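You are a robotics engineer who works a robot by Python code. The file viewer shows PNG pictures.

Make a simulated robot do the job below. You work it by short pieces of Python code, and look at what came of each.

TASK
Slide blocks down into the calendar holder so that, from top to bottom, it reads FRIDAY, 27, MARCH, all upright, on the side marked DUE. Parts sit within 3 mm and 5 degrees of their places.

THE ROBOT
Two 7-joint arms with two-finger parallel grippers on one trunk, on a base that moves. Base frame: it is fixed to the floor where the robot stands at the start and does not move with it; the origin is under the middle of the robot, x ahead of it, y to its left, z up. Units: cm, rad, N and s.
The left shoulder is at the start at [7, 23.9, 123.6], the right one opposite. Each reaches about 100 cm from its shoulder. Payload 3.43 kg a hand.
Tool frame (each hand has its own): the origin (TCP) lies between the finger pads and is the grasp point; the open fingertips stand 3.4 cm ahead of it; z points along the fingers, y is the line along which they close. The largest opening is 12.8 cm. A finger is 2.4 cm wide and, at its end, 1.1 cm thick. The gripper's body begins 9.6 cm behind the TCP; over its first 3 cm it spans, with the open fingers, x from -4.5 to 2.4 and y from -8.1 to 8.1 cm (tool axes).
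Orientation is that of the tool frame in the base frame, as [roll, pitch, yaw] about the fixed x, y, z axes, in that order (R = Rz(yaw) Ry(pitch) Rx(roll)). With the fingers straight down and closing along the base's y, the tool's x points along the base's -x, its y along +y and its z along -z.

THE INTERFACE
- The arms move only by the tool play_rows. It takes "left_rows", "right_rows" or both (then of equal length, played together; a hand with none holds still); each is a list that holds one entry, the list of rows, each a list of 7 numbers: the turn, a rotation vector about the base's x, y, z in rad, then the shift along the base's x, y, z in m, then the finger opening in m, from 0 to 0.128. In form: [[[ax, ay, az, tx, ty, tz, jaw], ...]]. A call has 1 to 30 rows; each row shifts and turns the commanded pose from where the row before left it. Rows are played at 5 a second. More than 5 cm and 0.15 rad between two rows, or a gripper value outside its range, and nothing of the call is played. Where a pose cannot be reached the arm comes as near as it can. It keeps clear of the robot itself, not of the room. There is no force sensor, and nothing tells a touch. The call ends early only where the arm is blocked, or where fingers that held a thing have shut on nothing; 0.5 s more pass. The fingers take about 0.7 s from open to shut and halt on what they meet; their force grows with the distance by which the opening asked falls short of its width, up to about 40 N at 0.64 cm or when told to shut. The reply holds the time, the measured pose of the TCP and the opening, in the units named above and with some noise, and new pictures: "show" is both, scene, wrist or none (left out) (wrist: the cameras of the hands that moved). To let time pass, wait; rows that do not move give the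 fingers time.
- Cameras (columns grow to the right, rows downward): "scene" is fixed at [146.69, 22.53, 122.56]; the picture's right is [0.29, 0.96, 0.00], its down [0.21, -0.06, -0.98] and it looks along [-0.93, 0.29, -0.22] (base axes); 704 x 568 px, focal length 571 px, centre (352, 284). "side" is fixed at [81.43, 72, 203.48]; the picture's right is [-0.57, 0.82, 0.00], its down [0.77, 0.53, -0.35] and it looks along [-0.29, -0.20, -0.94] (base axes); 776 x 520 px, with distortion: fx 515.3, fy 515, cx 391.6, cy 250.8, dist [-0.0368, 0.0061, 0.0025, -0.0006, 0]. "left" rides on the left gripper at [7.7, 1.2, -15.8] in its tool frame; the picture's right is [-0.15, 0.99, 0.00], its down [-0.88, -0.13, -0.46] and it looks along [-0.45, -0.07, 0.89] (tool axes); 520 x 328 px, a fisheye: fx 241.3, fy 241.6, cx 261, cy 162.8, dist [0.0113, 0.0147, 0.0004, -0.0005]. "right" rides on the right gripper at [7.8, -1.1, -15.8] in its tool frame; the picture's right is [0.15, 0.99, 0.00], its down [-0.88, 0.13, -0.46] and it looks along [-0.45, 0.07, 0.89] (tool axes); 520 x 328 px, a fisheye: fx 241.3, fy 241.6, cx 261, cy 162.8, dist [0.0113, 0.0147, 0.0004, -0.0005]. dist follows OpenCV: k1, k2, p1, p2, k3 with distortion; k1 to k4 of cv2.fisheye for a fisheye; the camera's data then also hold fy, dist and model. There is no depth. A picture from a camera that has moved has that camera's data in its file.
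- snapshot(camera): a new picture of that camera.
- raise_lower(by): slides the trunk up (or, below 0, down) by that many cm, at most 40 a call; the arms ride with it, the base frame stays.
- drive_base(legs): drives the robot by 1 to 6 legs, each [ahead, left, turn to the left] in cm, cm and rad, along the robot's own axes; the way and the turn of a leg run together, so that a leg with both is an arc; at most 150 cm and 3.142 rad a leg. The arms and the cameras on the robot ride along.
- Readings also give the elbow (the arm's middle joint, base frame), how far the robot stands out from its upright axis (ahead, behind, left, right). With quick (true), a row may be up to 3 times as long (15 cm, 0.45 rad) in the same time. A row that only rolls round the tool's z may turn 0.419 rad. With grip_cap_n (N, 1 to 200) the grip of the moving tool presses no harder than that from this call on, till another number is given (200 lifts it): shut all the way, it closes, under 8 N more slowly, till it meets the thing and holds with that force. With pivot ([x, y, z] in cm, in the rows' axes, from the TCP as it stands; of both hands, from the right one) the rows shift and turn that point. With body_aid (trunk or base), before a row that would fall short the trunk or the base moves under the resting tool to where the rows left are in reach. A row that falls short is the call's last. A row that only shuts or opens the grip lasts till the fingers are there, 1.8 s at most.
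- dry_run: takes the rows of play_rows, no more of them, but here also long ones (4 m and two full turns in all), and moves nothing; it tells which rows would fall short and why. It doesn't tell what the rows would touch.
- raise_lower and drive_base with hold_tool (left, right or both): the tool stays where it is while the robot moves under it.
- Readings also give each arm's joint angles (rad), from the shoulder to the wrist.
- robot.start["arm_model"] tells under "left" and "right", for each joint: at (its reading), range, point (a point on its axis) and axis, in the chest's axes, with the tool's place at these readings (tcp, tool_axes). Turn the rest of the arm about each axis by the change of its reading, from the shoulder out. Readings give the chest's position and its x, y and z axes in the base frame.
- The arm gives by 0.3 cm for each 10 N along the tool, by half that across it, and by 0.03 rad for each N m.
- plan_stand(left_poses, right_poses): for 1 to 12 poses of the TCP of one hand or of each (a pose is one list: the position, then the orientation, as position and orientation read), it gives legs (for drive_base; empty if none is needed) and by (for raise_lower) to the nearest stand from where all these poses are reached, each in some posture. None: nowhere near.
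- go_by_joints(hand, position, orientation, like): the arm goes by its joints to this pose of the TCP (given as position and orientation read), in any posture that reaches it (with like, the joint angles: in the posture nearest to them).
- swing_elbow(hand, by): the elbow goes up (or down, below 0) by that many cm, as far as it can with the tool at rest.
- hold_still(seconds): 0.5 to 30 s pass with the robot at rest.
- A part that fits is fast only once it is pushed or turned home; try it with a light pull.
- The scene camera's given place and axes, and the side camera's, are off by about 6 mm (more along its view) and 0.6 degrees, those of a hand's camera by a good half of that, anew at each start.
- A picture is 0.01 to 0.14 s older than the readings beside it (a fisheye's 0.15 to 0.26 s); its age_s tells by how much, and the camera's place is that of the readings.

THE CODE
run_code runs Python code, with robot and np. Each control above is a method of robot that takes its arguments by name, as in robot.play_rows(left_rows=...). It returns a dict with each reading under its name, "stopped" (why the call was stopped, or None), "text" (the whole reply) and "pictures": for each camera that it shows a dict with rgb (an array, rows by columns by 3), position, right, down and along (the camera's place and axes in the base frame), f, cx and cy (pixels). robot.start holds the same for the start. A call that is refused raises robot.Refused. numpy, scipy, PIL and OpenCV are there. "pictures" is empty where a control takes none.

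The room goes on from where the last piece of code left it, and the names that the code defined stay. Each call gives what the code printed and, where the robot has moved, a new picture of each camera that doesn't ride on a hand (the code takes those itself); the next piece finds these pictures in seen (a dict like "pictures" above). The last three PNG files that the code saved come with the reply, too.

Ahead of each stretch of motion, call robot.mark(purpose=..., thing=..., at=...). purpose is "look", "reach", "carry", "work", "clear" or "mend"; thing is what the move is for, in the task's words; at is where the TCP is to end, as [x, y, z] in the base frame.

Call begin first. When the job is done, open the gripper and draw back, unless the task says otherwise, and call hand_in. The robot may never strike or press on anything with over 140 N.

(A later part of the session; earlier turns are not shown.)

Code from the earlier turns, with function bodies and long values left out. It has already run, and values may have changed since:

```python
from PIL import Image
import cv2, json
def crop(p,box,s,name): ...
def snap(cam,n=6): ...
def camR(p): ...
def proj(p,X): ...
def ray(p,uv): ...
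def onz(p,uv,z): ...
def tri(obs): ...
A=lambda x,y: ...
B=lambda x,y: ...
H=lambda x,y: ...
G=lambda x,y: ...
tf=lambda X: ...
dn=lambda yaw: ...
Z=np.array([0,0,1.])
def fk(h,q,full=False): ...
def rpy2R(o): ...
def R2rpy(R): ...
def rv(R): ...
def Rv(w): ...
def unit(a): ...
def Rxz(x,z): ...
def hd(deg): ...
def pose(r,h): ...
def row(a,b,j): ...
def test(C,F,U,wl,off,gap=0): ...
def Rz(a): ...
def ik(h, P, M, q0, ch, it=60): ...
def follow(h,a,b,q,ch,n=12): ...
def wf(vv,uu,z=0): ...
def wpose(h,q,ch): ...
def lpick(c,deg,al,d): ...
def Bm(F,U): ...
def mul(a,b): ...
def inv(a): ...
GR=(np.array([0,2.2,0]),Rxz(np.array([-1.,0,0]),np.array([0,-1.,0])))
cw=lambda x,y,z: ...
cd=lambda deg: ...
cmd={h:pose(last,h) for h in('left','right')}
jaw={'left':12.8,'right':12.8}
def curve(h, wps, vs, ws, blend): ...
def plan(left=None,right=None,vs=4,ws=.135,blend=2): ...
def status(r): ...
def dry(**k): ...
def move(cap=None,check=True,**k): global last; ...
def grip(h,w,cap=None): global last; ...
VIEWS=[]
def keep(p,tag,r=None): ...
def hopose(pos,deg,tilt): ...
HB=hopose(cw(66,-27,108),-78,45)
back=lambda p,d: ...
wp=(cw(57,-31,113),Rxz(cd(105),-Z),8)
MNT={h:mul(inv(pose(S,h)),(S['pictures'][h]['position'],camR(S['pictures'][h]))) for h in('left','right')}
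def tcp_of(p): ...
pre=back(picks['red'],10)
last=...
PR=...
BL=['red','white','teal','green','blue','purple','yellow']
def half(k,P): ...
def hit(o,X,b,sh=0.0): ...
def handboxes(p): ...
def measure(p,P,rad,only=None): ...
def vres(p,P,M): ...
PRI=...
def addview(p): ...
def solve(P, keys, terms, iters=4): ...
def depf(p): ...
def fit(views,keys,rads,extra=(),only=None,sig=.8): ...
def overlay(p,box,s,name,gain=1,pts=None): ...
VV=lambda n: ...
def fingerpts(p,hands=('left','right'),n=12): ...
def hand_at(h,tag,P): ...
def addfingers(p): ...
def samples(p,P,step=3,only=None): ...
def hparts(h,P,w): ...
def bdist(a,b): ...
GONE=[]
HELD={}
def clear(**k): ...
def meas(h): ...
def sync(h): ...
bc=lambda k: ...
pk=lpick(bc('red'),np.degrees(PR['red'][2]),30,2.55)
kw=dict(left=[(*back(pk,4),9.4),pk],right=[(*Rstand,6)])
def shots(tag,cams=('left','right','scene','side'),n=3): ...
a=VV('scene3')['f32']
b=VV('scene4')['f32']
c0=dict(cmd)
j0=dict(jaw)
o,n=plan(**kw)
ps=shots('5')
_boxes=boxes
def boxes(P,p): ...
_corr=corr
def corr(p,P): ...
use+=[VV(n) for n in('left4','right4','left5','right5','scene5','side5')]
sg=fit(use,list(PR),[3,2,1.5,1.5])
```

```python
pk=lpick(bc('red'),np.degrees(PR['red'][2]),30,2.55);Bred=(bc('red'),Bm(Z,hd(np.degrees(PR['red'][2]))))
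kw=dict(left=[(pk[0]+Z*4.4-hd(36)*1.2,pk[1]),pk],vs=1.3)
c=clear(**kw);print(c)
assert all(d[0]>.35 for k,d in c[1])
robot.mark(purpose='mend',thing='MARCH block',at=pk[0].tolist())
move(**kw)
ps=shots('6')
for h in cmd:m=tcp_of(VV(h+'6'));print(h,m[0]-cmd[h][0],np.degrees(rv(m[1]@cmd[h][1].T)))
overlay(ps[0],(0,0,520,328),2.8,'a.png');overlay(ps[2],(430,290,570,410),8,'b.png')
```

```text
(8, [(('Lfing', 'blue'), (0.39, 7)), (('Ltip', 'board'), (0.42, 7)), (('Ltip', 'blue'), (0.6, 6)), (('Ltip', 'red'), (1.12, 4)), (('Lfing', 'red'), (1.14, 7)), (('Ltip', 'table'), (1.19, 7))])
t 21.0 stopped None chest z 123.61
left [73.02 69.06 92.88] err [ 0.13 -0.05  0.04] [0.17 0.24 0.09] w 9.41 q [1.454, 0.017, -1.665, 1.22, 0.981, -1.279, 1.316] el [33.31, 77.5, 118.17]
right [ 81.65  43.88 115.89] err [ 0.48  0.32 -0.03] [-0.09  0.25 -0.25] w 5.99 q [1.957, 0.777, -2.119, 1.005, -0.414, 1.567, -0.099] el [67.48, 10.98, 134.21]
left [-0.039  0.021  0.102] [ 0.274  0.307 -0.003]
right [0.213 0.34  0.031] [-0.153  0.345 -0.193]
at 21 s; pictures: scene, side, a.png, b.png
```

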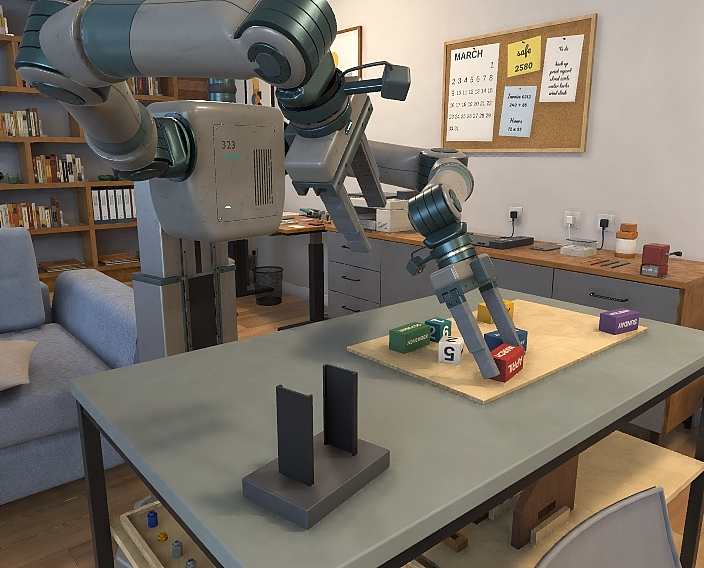

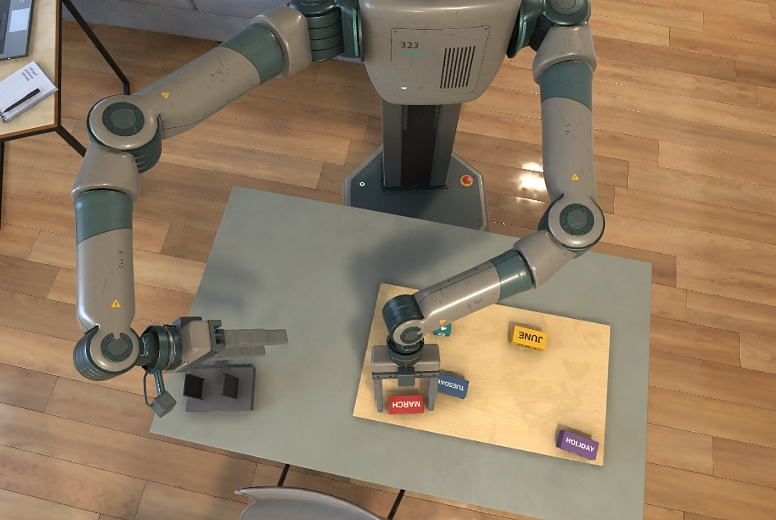

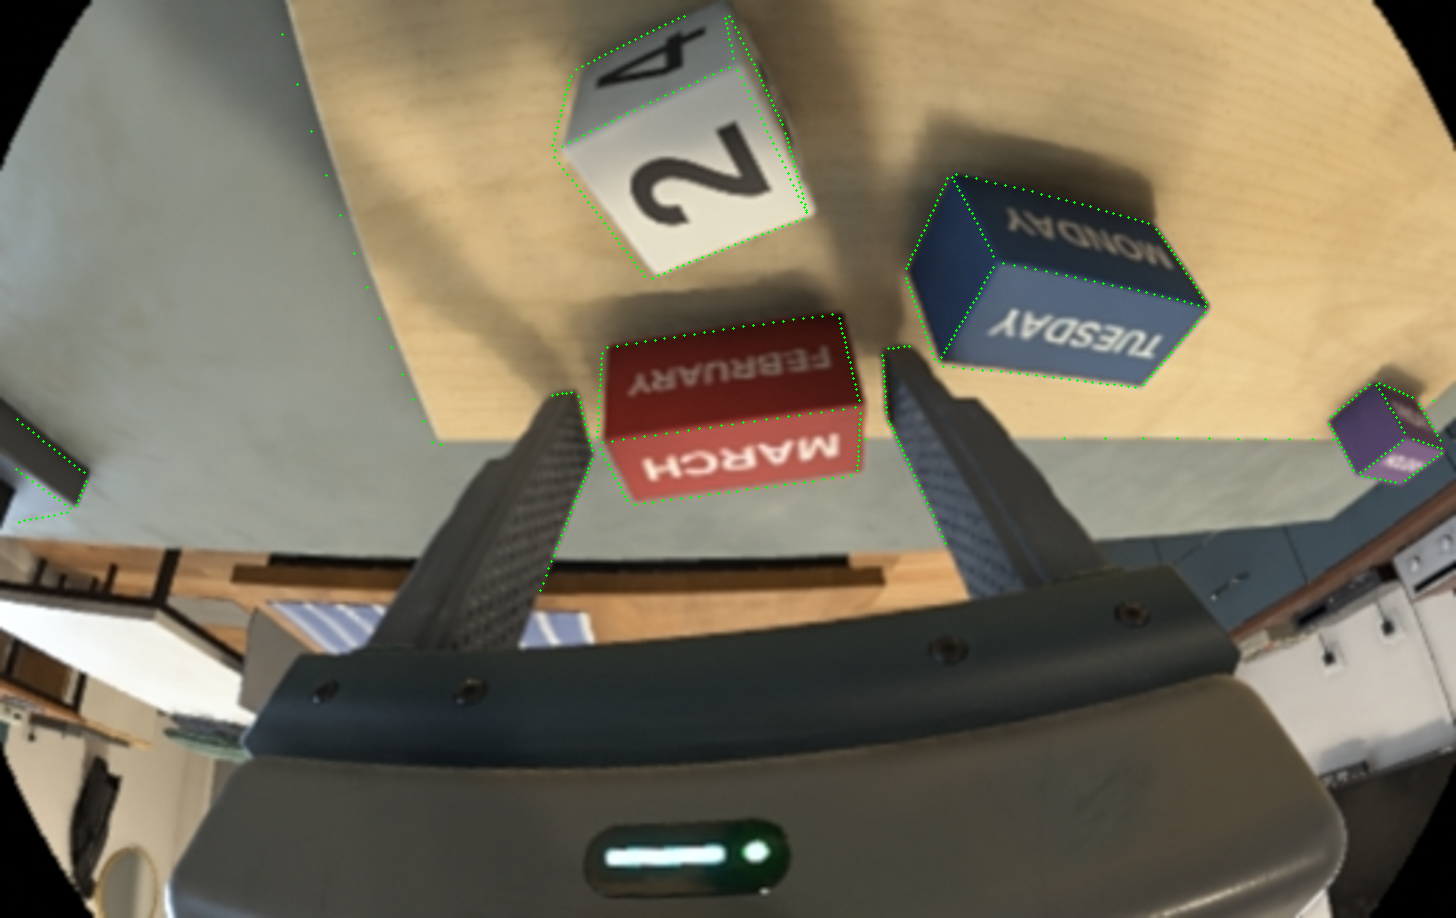

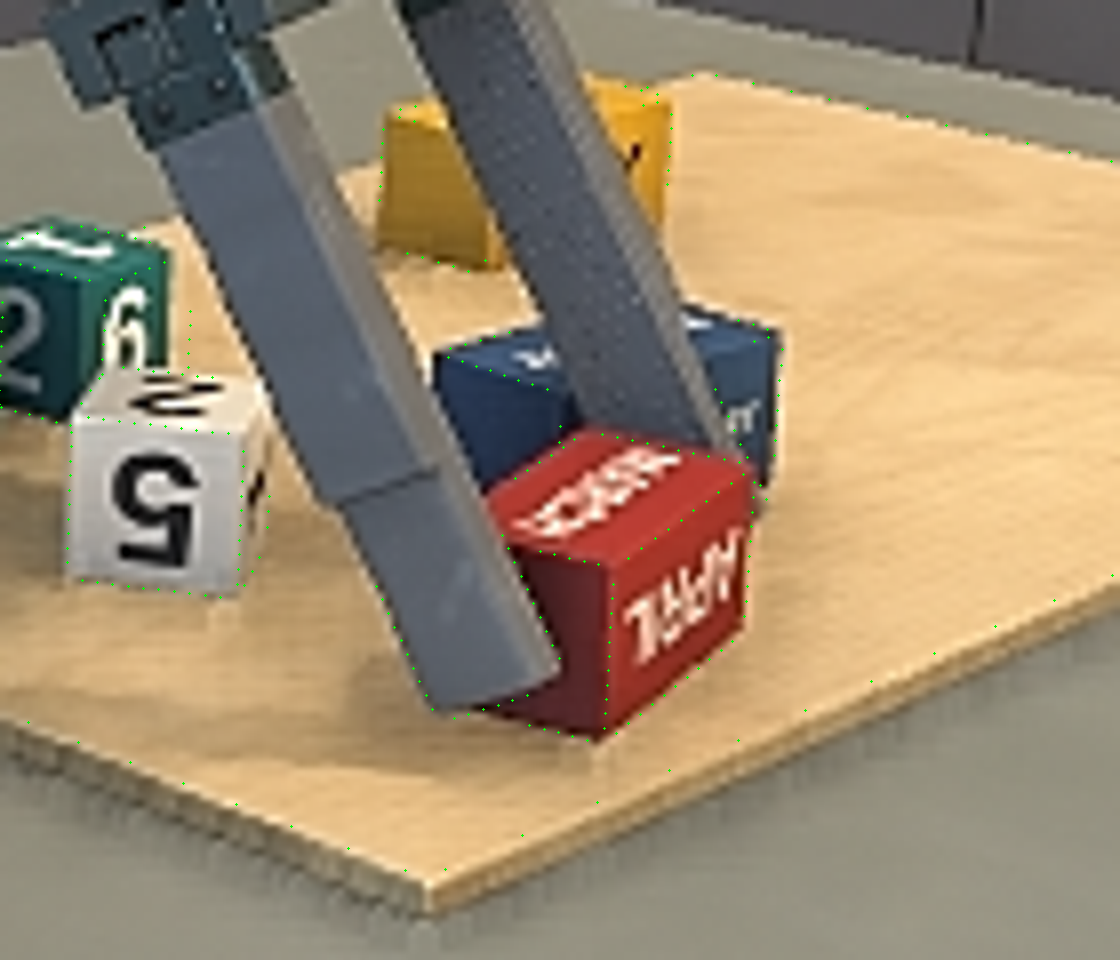

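```python
VV('scene6')['skip']=['hbase','wall','lip'];PR['teal'][:2]=PR['teal_0'][:2]+[.48,.17]
use+=[VV('left6'),VV('scene6')]
sg=fit(use,list(PR),[4,2,1.5])
print({k:PR[k] for k in('left','right','red','white','teal','board','holder','v_left6')})
GL=mul(inv(hand_at('left','6',PR)),(bc('red'),Bm(Z,hd(np.degrees(PR['red'][2])))));print(GL)
robot.mark(purpose='reach',thing='MARCH block',at=pk[0].tolist())
grip('left',0,20)
assert 6.7<last['left_width']<7.3
GL=(GL[0]*[1,0,1],mul(inv(pk),Bred)[1])
LONG=np.array([3.575,1.75,1.75]);CUBE=np.array([1.75]*3)
GONE.append('red');HELD['left']=(GL,LONG,last['left_width'])
Lh=mul(HB,inv(GL))
kw=dict(left=[(pk[0]+Z*6,pk[1]),Lh],vs=3,ws=.12)
c=clear(**kw);print(c,dry(**kw))
robot.mark(purpose='carry',thing='MARCH block',at=Lh[0].tolist())
move(**kw)
def addheld(ps,name,h,G,hh):
    PR.setdefault('g_'+name,np.zeros(6));PRI['g_'+name]=(np.zeros(6),[.3,.04,.3,.006,.05,.006]);GG[name]=G
    def f(P,p): return (*mul(hand_at(h,p['tag'],P),ginh(name,P)),hh)
    for p in ps:p['extra']['held']=f
GG={}
def ginh(name,P): e=P['g_'+name];G=GG[name];return G[0]+e[:3],cv2.Rodrigues(e[3:])[0]@G[1]
ps=shots('7');addheld(ps,'redL','left',GL,LONG)
for h in cmd:m=tcp_of(VV(h+'7'));print(h,m[0]-cmd[h][0],np.degrees(rv(m[1]@cmd[h][1].T)))
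overlay(ps[0],(0,0,520,328),2.8,'a.png');overlay(ps[1],(0,0,520,328),2.8,'b.png');overlay(ps[2],(300,170,520,330),6,'c.png')
```

```text
[('scene0', 750, 0.16), ('side0', 534, 0.18), ('left0', 336, 0.11), ('right0', 198, 0.11), ('left1', 258, 0.17), ('right1', 103, 0.15), ('right2', 182, 0.1), ('left3', 570, 0.11), ('right3', 110, 0.13), ('scene1', 40, 0.27), ('scene3', 68, 0.17), ('side1', 31, 0.25), ('side3', 22, 0.29), ('left4', 496, 0.16), ('right4', 263, 0.13), ('left5', 537, 0.09), ('right5', 258, 0.12), ('scene5', 364, 0.16), ('side5', 251, 0.18), ('left6', 538, 0.11), ('scene6', 336, 0.16)]
{'left': array([ 0.118, -0.03 , -0.291,  0.   , -0.007, -0.003]), 'right': array([ 0.358,  0.195, -0.682, -0.001,  0.002,  0.001]), 'red': array([73.898, 69.891,  0.629]), 'white': array([66.187, 64.637,  0.919]), 'teal': array([55.52 , 67.255,  0.513]), 'board': array([57.725, 80.137,  0.406, 29.672, 52.719, 88.861]), 'holder': array([93.637, 35.305,  0.627, 90.123]), 'v_left6': array([ 0.024, -0.113,  0.09 , -0.002, -0.001,  0.001])}
(array([0.04 , 0.108, 2.76 ]), array([[-0.003, -0.867, -0.498],
       [-1.   ,  0.001,  0.004],
       [-0.003,  0.498, -0.867]]))
t 22.5 stopped None chest z 123.61
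left [72.99 69.07 92.83] err [ 0.1  -0.04 -0.01] [ 0.07 -0.05  0.01] w 7.18 q [1.452, 0.019, -1.665, 1.223, 0.977, -1.276, 1.319] el [33.3, 77.46, 117.94]
right [ 81.66  43.87 115.87] err [ 0.49  0.31 -0.05] [-0.09  0.25 -0.25] w 5.99 q [1.957, 0.777, -2.119, 1.005, -0.414, 1.567, -0.099] el [67.04, 11.17, 134.41]
(17, [(('Lload', 'board'), (0.58, 0)), (('Lfing', 'blue'), (1.04, 0)), (('Ltip', 'board'), (1.2, 0)), (('Ltip', 'blue'), (1.3, 0)), (('Lload', 'table'), (1.34, 0)), (('Ltip', 'table'), (1.96, 0)), (('Lload', 'blue'), (2.41, 0))]) (17, 'every row is in reach')
t 26.6 stopped None chest z 123.42
left [ 73.22  50.63 108.78] err [-0.03  0.06  0.03] [-0.06  0.35  0.39] w 7.18 q [1.627, 0.192, -1.881, 1.539, 0.958, 0.045, 0.674] el [28.87, 83.87, 125.03]
right [ 81.65  43.88 115.87] err [ 0.48  0.32 -0.05] [-0.09  0.25 -0.25] w 5.99 q [1.958, 0.777, -2.119, 1.004, -0.414, 1.571, -0.099] el [67.04, 11.17, 134.41]
left [0.092 0.09  0.023] [0.019 0.249 0.237]
right [0.212 0.348 0.012] [-0.15   0.348 -0.181]
at 27 s; pictures: scene, side, a.png, b.png, c.png
```

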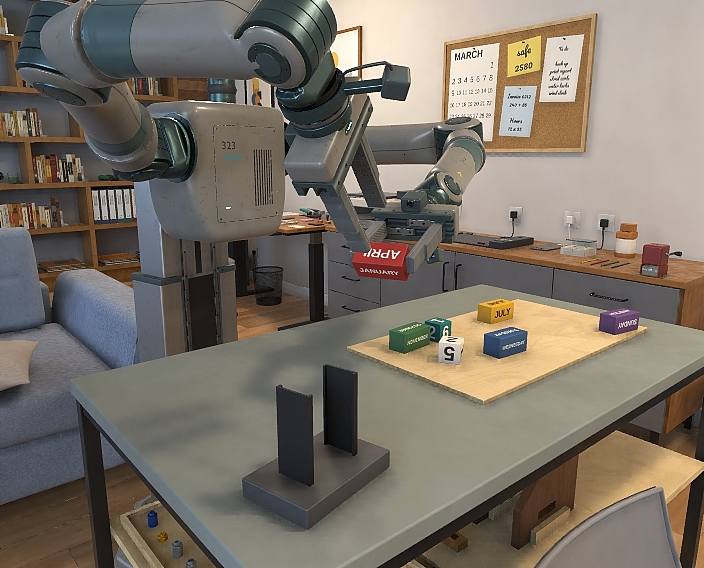

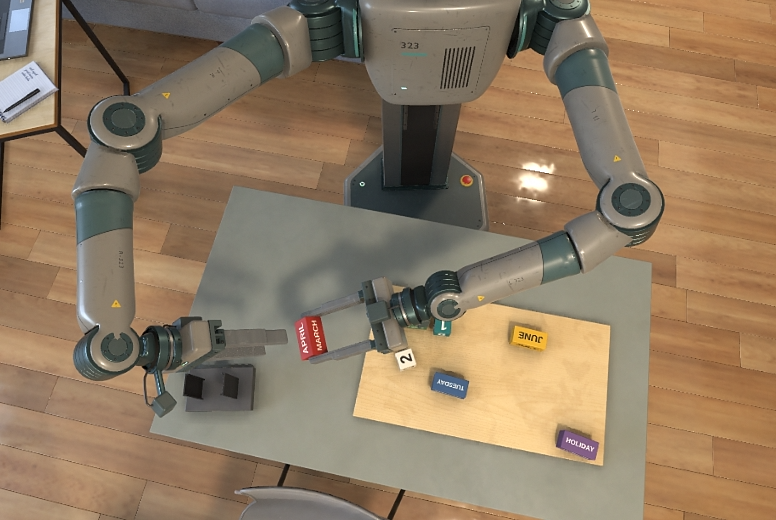

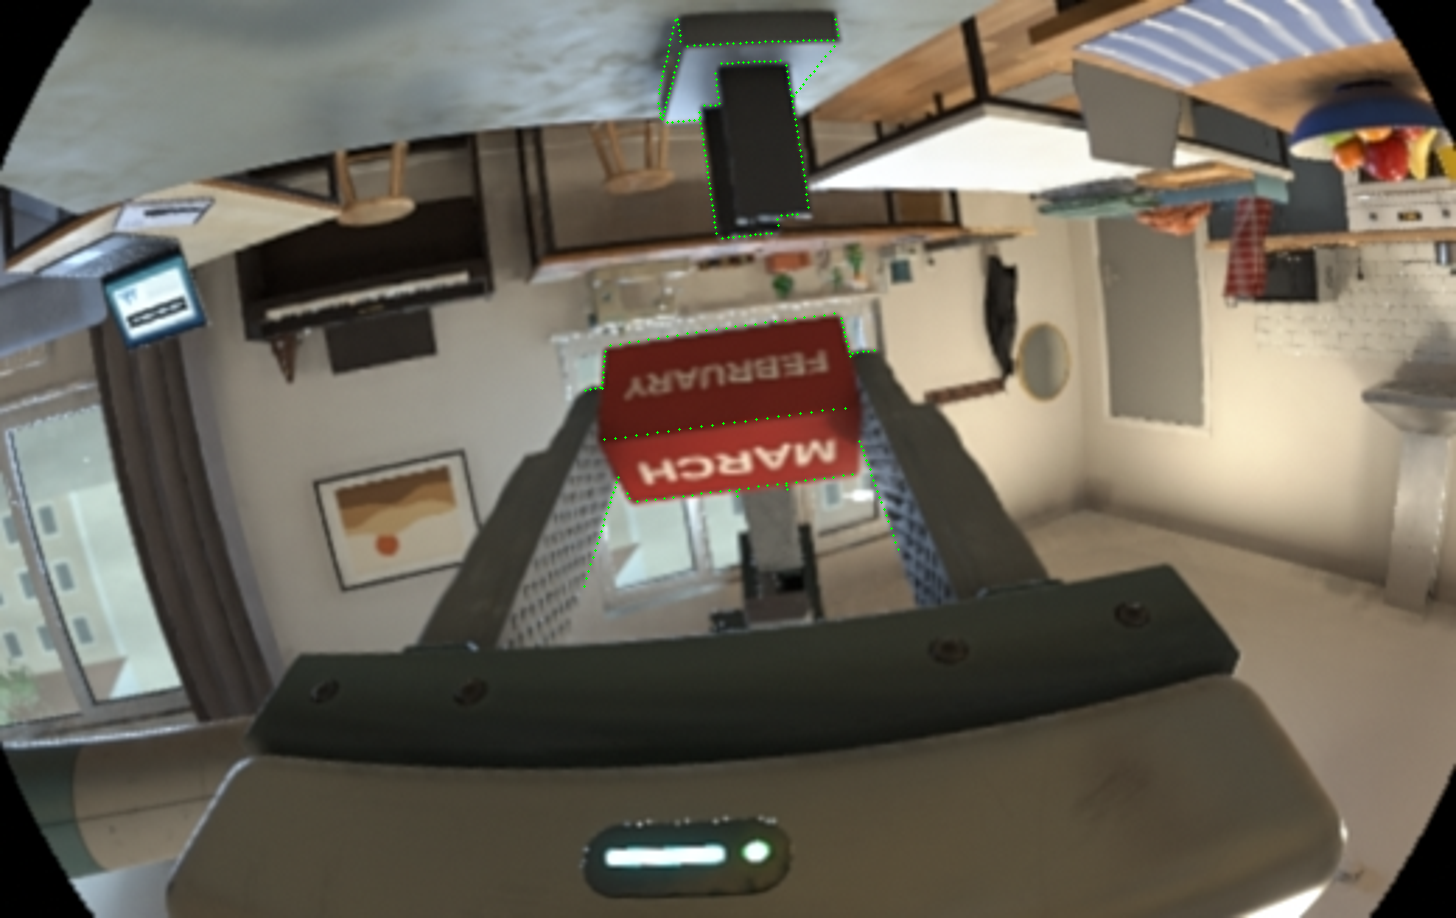

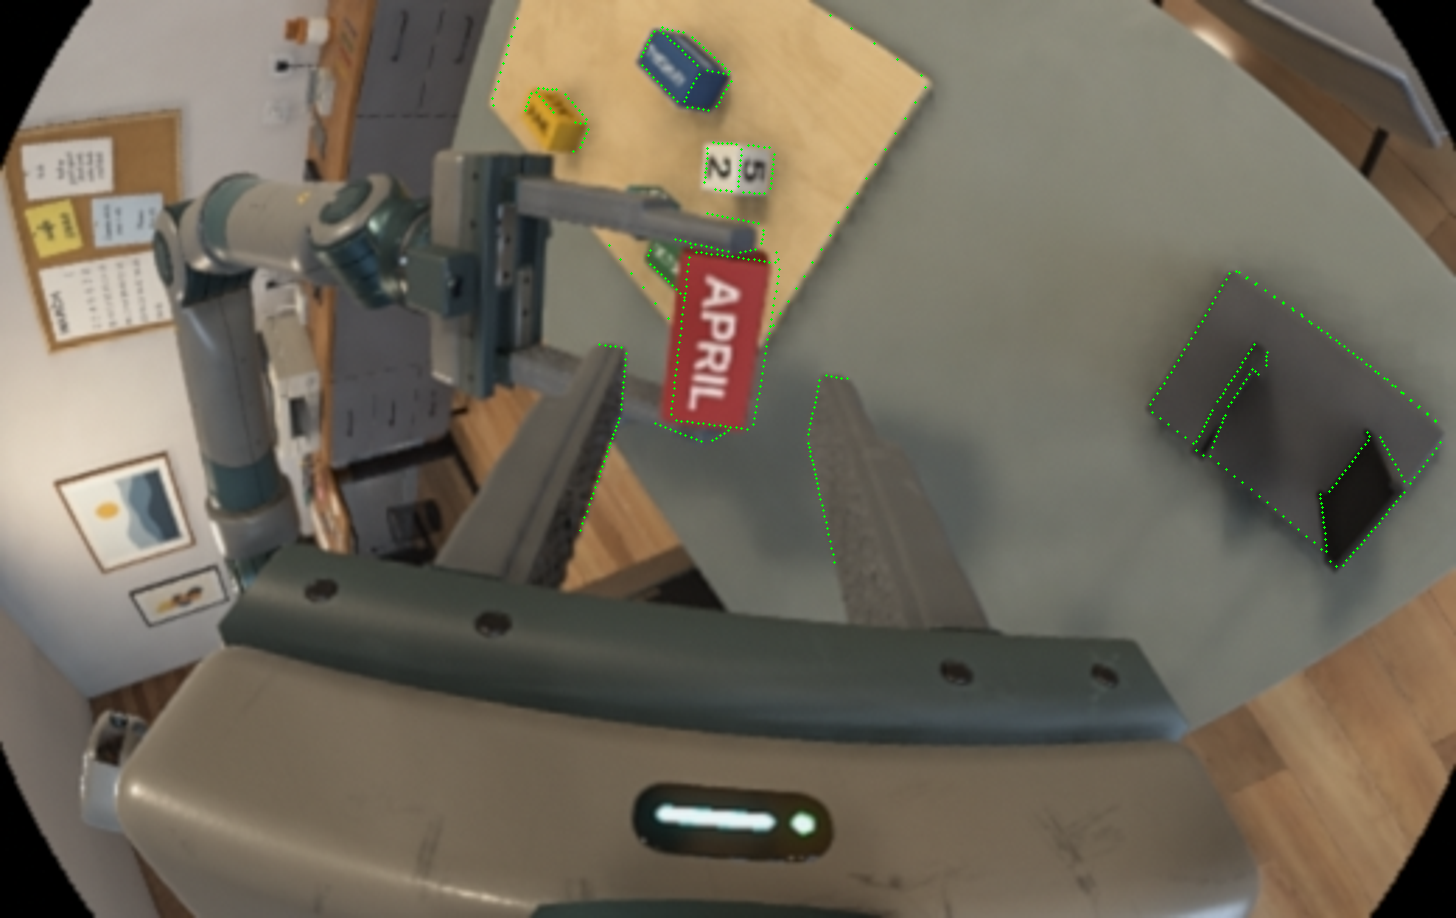

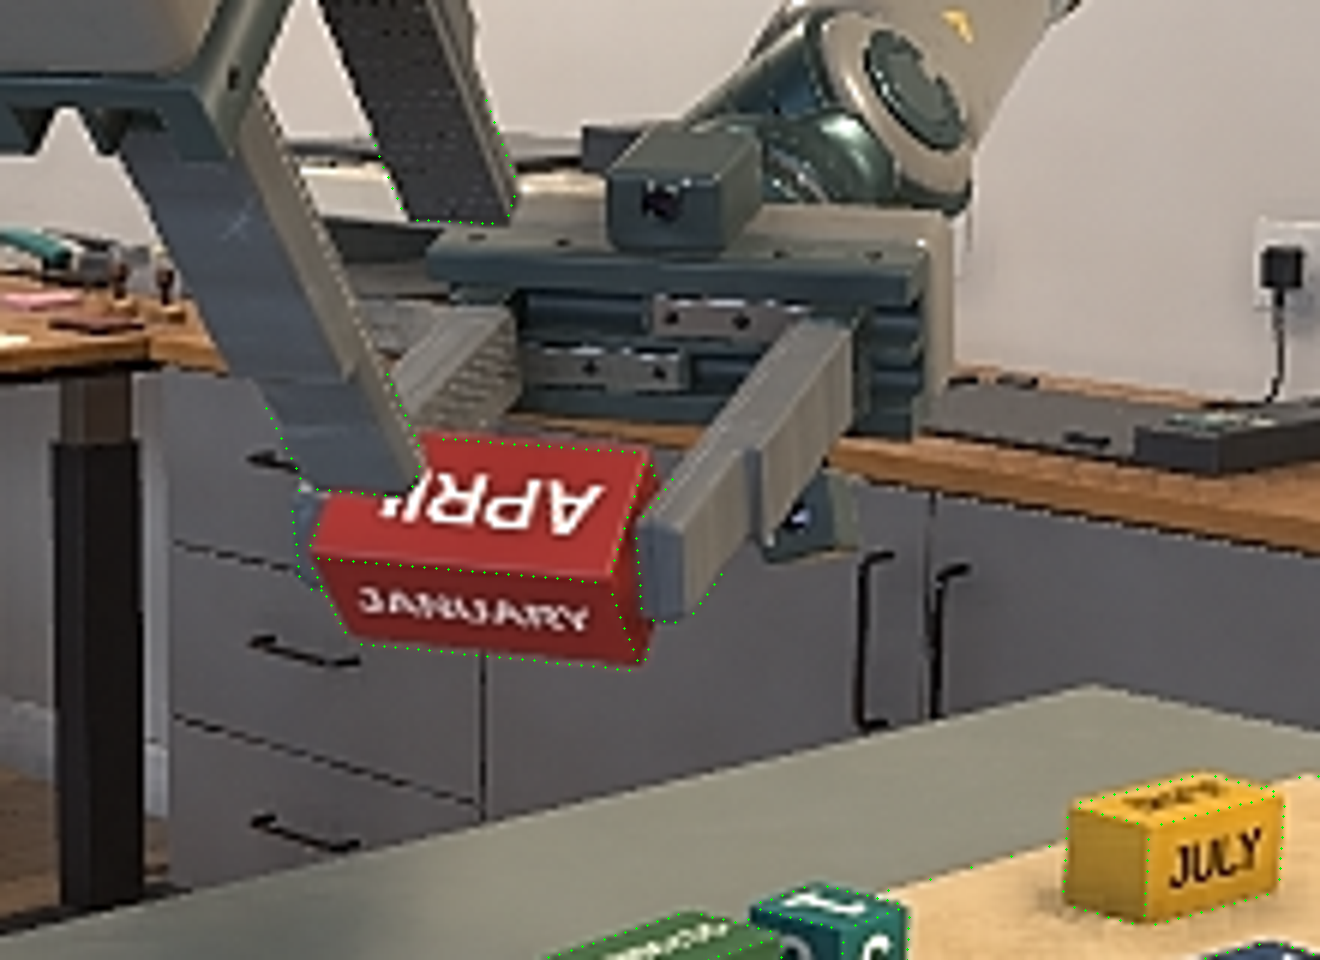

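```python
def addview(p):
    if p['cam'] in MNT:
        k='v_'+p['cam']+p['tag'];PR.setdefault(k,np.zeros(6));t=tcp_of(p);hh=p['hands'][p['cam']]
        PRI[k]=(np.r_[(hh[0]-t[0])*.4,0,0,0],[.1]*3+[.002]*3)
for p in VIEWS:addview(p)
VV('scene7')['skip']=['hbase','wall','lip'];VV('side7')['skip']=['hbase','wall','lip','green','teal','board'];VV('right7')['skip']=['green','teal']
use+=ps
sg=fit(ps,['v_right7','v_left7','g_redL'],[7,6,5,4],only=['held','f'])
print(PR['v_right7'],PR['v_left7'],PR['g_redL'])
sg=fit(use,list(PR),[6,5,4,3,2,1.5])
def show(keys):
    for k in keys:print(k,PR[k],sg.get(k))
show([k for k in PR if k not in BL and '_0' not in k])
overlay(ps[1],(160,0,520,220),4,'b.png',1.3);overlay(VV('right2'),(160,0,460,240),4,'a.png',1.3);overlay(ps[3],(200,290,400,380),7,'c.png',1.3)
```

```text
[('left7', 114, 0.27), ('right7', 112, 0.15), ('scene7', 117, 0.22), ('side7', 93, 0.3)]
[ 0.144  0.036 -0.096  0.    -0.001 -0.   ] [-0.056 -0.027 -0.001 -0.    -0.    -0.   ] [ 0.028  0.013 -0.253  0.001  0.01  -0.001]
[('scene0', 748, 0.17), ('side0', 537, 0.19), ('left0', 334, 0.1), ('right0', 197, 0.11), ('left1', 263, 0.16), ('right1', 112, 0.16), ('right2', 181, 0.1), ('left3', 573, 0.1), ('right3', 110, 0.11), ('scene1', 40, 0.22), ('scene3', 68, 0.17), ('side1', 31, 0.18), ('side3', 22, 0.3), ('left4', 496, 0.16), ('right4', 260, 0.12), ('left5', 537, 0.09), ('right5', 262, 0.12), ('scene5', 363, 0.16), ('side5', 245, 0.18), ('left6', 542, 0.11), ('scene6', 336, 0.16), ('left7', 261, 0.16), ('right7', 332, 0.12), ('scene7', 434, 0.14), ('side7', 251, 0.16)]
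scene [ 0.062  0.4   -0.663 -0.004 -0.    -0.   ] [0.037 0.046 0.051 0.001 0.    0.   ]
side [-0.128 -0.235  0.619 -0.003 -0.004  0.001] [0.138 0.119 0.066 0.001 0.001 0.   ]
left [ 0.115 -0.023 -0.285  0.001 -0.007 -0.003] [0.02  0.029 0.031 0.002 0.002 0.001]
right [ 0.35   0.173 -0.647 -0.002  0.002  0.001] [0.024 0.029 0.038 0.002 0.002 0.001]
board [57.76  80.038  0.407 29.689 52.728 88.82 ] [0.042 0.039 0.002 0.049 0.051 0.029]
size [3.494 7.169 3.513] [0.007 0.013 0.007]
holder [93.7   35.221  0.628 90.105] [0.032 0.02  0.002 0.031]
hdim [ 8.887 13.924  2.06   4.198  7.968  9.543  0.218  0.687] [0.027 0.03  0.027 0.02  0.025 0.025 0.021 0.025]
v_left0 [ 0.059  0.065 -0.045  0.     0.     0.   ] [0.075 0.067 0.07  0.001 0.001 0.001]
v_right0 [ 0.034 -0.044 -0.012  0.    -0.    -0.   ] [0.082 0.09  0.091 0.001 0.002 0.001]
v_left1 [ 0.009 -0.06   0.039 -0.001 -0.001 -0.   ] [0.089 0.087 0.091 0.001 0.001 0.001]
v_right1 [ 0.047 -0.167  0.042 -0.002 -0.001 -0.002] [0.073 0.081 0.08  0.002 0.001 0.001]
v_right2 [-0.143 -0.072 -0.063 -0.002  0.003  0.002] [0.07  0.073 0.076 0.002 0.002 0.001]
v_left3 [-0.072 -0.054 -0.119 -0.001  0.001 -0.001] [0.043 0.039 0.044 0.001 0.001 0.001]
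v_right3 [ 0.046 -0.048 -0.006 -0.    -0.001 -0.   ] [0.069 0.072 0.084 0.002 0.002 0.002]
fing [1.146 1.037 3.375 0.069] [0.007 0.017 0.021 0.007]
v_left4 [-0.025 -0.139 -0.061 -0.     0.001 -0.001] [0.036 0.032 0.036 0.001 0.001 0.001]
v_right4 [ 0.147 -0.206  0.158 -0.002 -0.     0.001] [0.057 0.059 0.056 0.001 0.001 0.001]
v_left5 [-0.012 -0.145 -0.053  0.001 -0.001 -0.001] [0.038 0.033 0.038 0.001 0.001 0.001]
v_right5 [ 0.171 -0.078 -0.021 -0.001 -0.001 -0.   ] [0.056 0.058 0.056 0.001 0.001 0.001]
pp [0.276 0.317 0.132 0.023] [0.448 0.318 0.442 0.428]
v_left6 [ 0.057 -0.208  0.071 -0.003 -0.001  0.001] [0.036 0.03  0.035 0.001 0.001 0.001]
v_right6 [ 0.108 -0.009 -0.024  0.     0.     0.   ] [0.1   0.1   0.1   0.002 0.002 0.002]
v_left7 [-0.139 -0.029 -0.038  0.001  0.001 -0.001] [0.082 0.074 0.074 0.002 0.002 0.002]
v_right7 [ 0.152 -0.037 -0.07  -0.    -0.002  0.   ] [0.047 0.042 0.044 0.001 0.001 0.001]
g_redL [-0.015  0.013 -0.16   0.     0.007 -0.002] [0.021 0.016 0.029 0.005 0.008 0.004]
at 27 s; pictures: b.png, a.png, c.png
```

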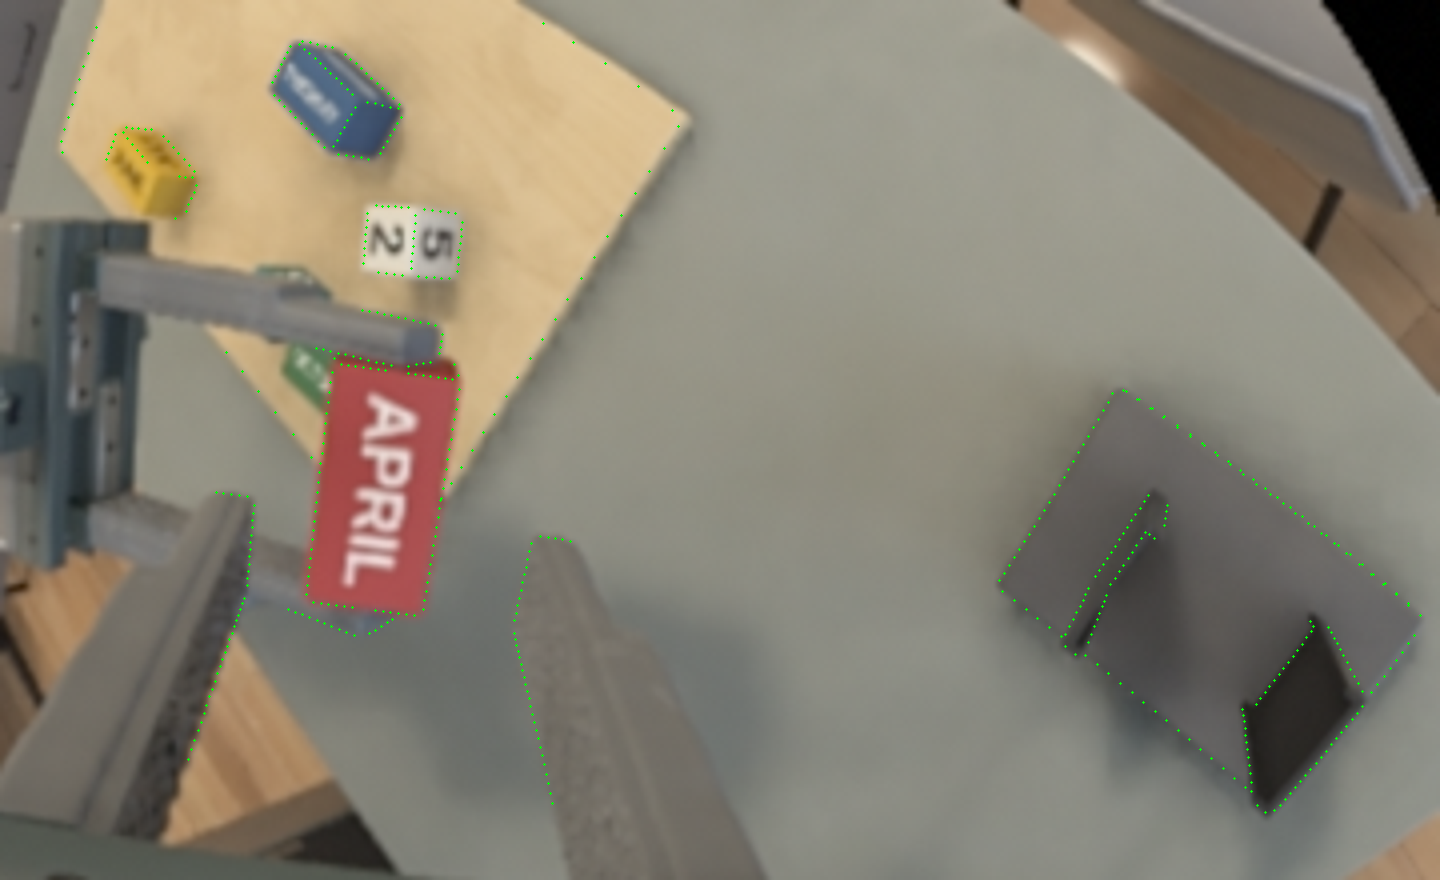

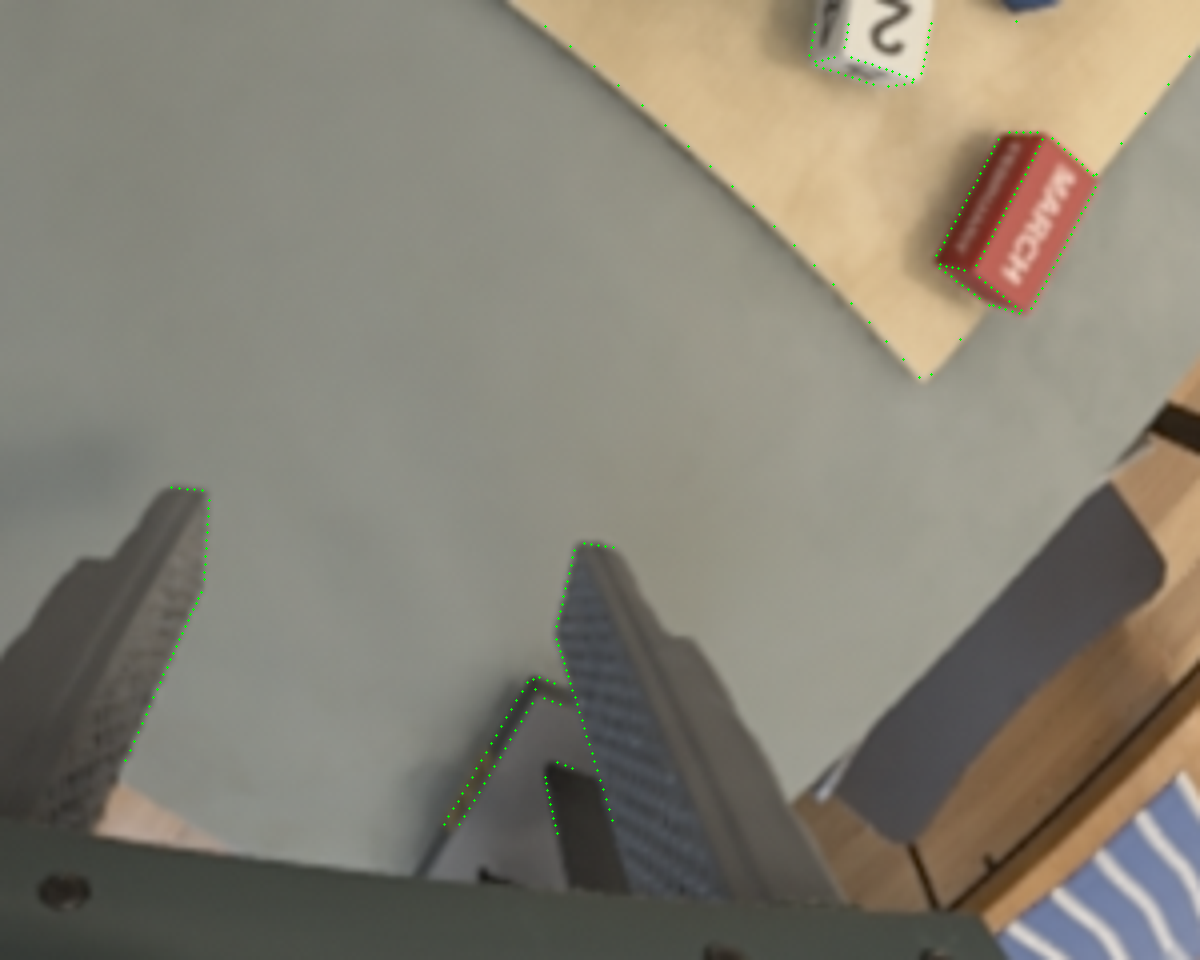

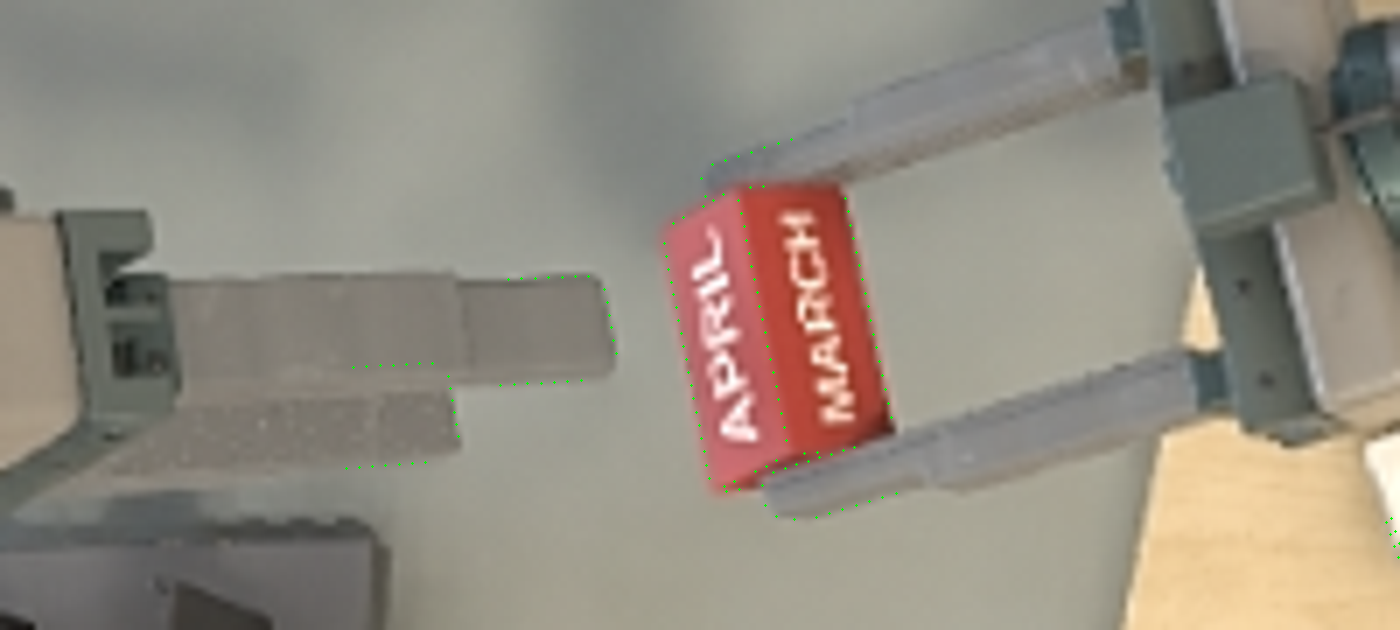

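```python
Bw=mul(hand_at('left','7',PR),ginh('redL',PR));Rg=mul(Bw,GR);print(Bw[0],HB[0])
kw=dict(right=[back(Rg,5),Rg],vs=2)
print(clear(**kw))
robot.mark(purpose='reach',thing='MARCH block',at=Rg[0].tolist())
move(**kw)
def look(tag,held=None,skip=('green','teal'),rads=(4,3,2,1.5),keys=()):
    global ps,sg
    ps=shots(tag)
    if held:addheld(ps,*held)
    for p in ps:p['skip']=list(skip)
    ps[2]['skip']=['hbase','wall','lip','board']+BL;ps[3]['skip']=['hbase','wall','lip','board']+BL
    sg=fit(ps,['v_left'+tag,'v_right'+tag]+(['g_'+held[0]] if held else [])+list(keys),rads)
    for h in cmd:m=hand_at(h,tag,PR);print(h,'true-cmd',m[0]-cmd[h][0],np.degrees(rv(m[1]@cmd[h][1].T)))
    if held:show(['g_'+held[0]])
    return ps
look('8',('redL','left',GL,LONG))
Bw=mul(hand_at('left','8',PR),ginh('redL',PR));rel=mul(inv(hand_at('right','8',PR)),Bw);print(rel[0],np.degrees(rv(rel[1]@GR[1])))
overlay(ps[0],(100,40,420,260),4,'a.png');overlay(ps[1],(100,20,520,260),3.4,'b.png');overlay(ps[2],(300,170,520,330),6,'c.png')
```

```text
[ 75.069  48.969 108.018] [ 75.236  48.811 108.   ]
(7, [(('Lload', 'Rtip'), (1.06, 6)), (('Lload', 'Rfing'), (1.13, 6)), (('Ltip', 'Rtip'), (2.38, 5)), (('Lfing', 'Rtip'), (2.38, 5))])
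t 29.3 stopped None chest z 123.68
left [ 73.2   50.61 108.79] err [-0.05  0.04  0.04] [-0.04  0.34  0.33] w 7.18 q [1.625, 0.192, -1.881, 1.539, 0.956, 0.045, 0.672] el [28.87, 83.87, 125.03]
right [ 76.22  48.15 109.82] err [-0.04  0.21  0.26] [-0.23  0.18 -0.42] w 5.99 q [1.911, 0.798, -2.129, 1.255, -0.428, 1.321, -0.044] el [67.44, 10.7, 132.76]
[('left8', 272, 0.15), ('right8', 394, 0.15), ('scene8', 66, 0.21), ('side8', 63, 0.21)]
left true-cmd [-0.018  0.026 -0.079] [0.009 0.314 0.142]
right true-cmd [-0.012  0.252  0.004] [-0.183  0.114 -0.296]
g_redL [-0.027  0.012 -0.148 -0.001 -0.002 -0.003] [0.019 0.015 0.03  0.005 0.013 0.004]
[-0.167  0.199  2.064] [-0.512 -0.187 -0.376]
at 29 s; pictures: scene, side, a.png, b.png, c.png
```

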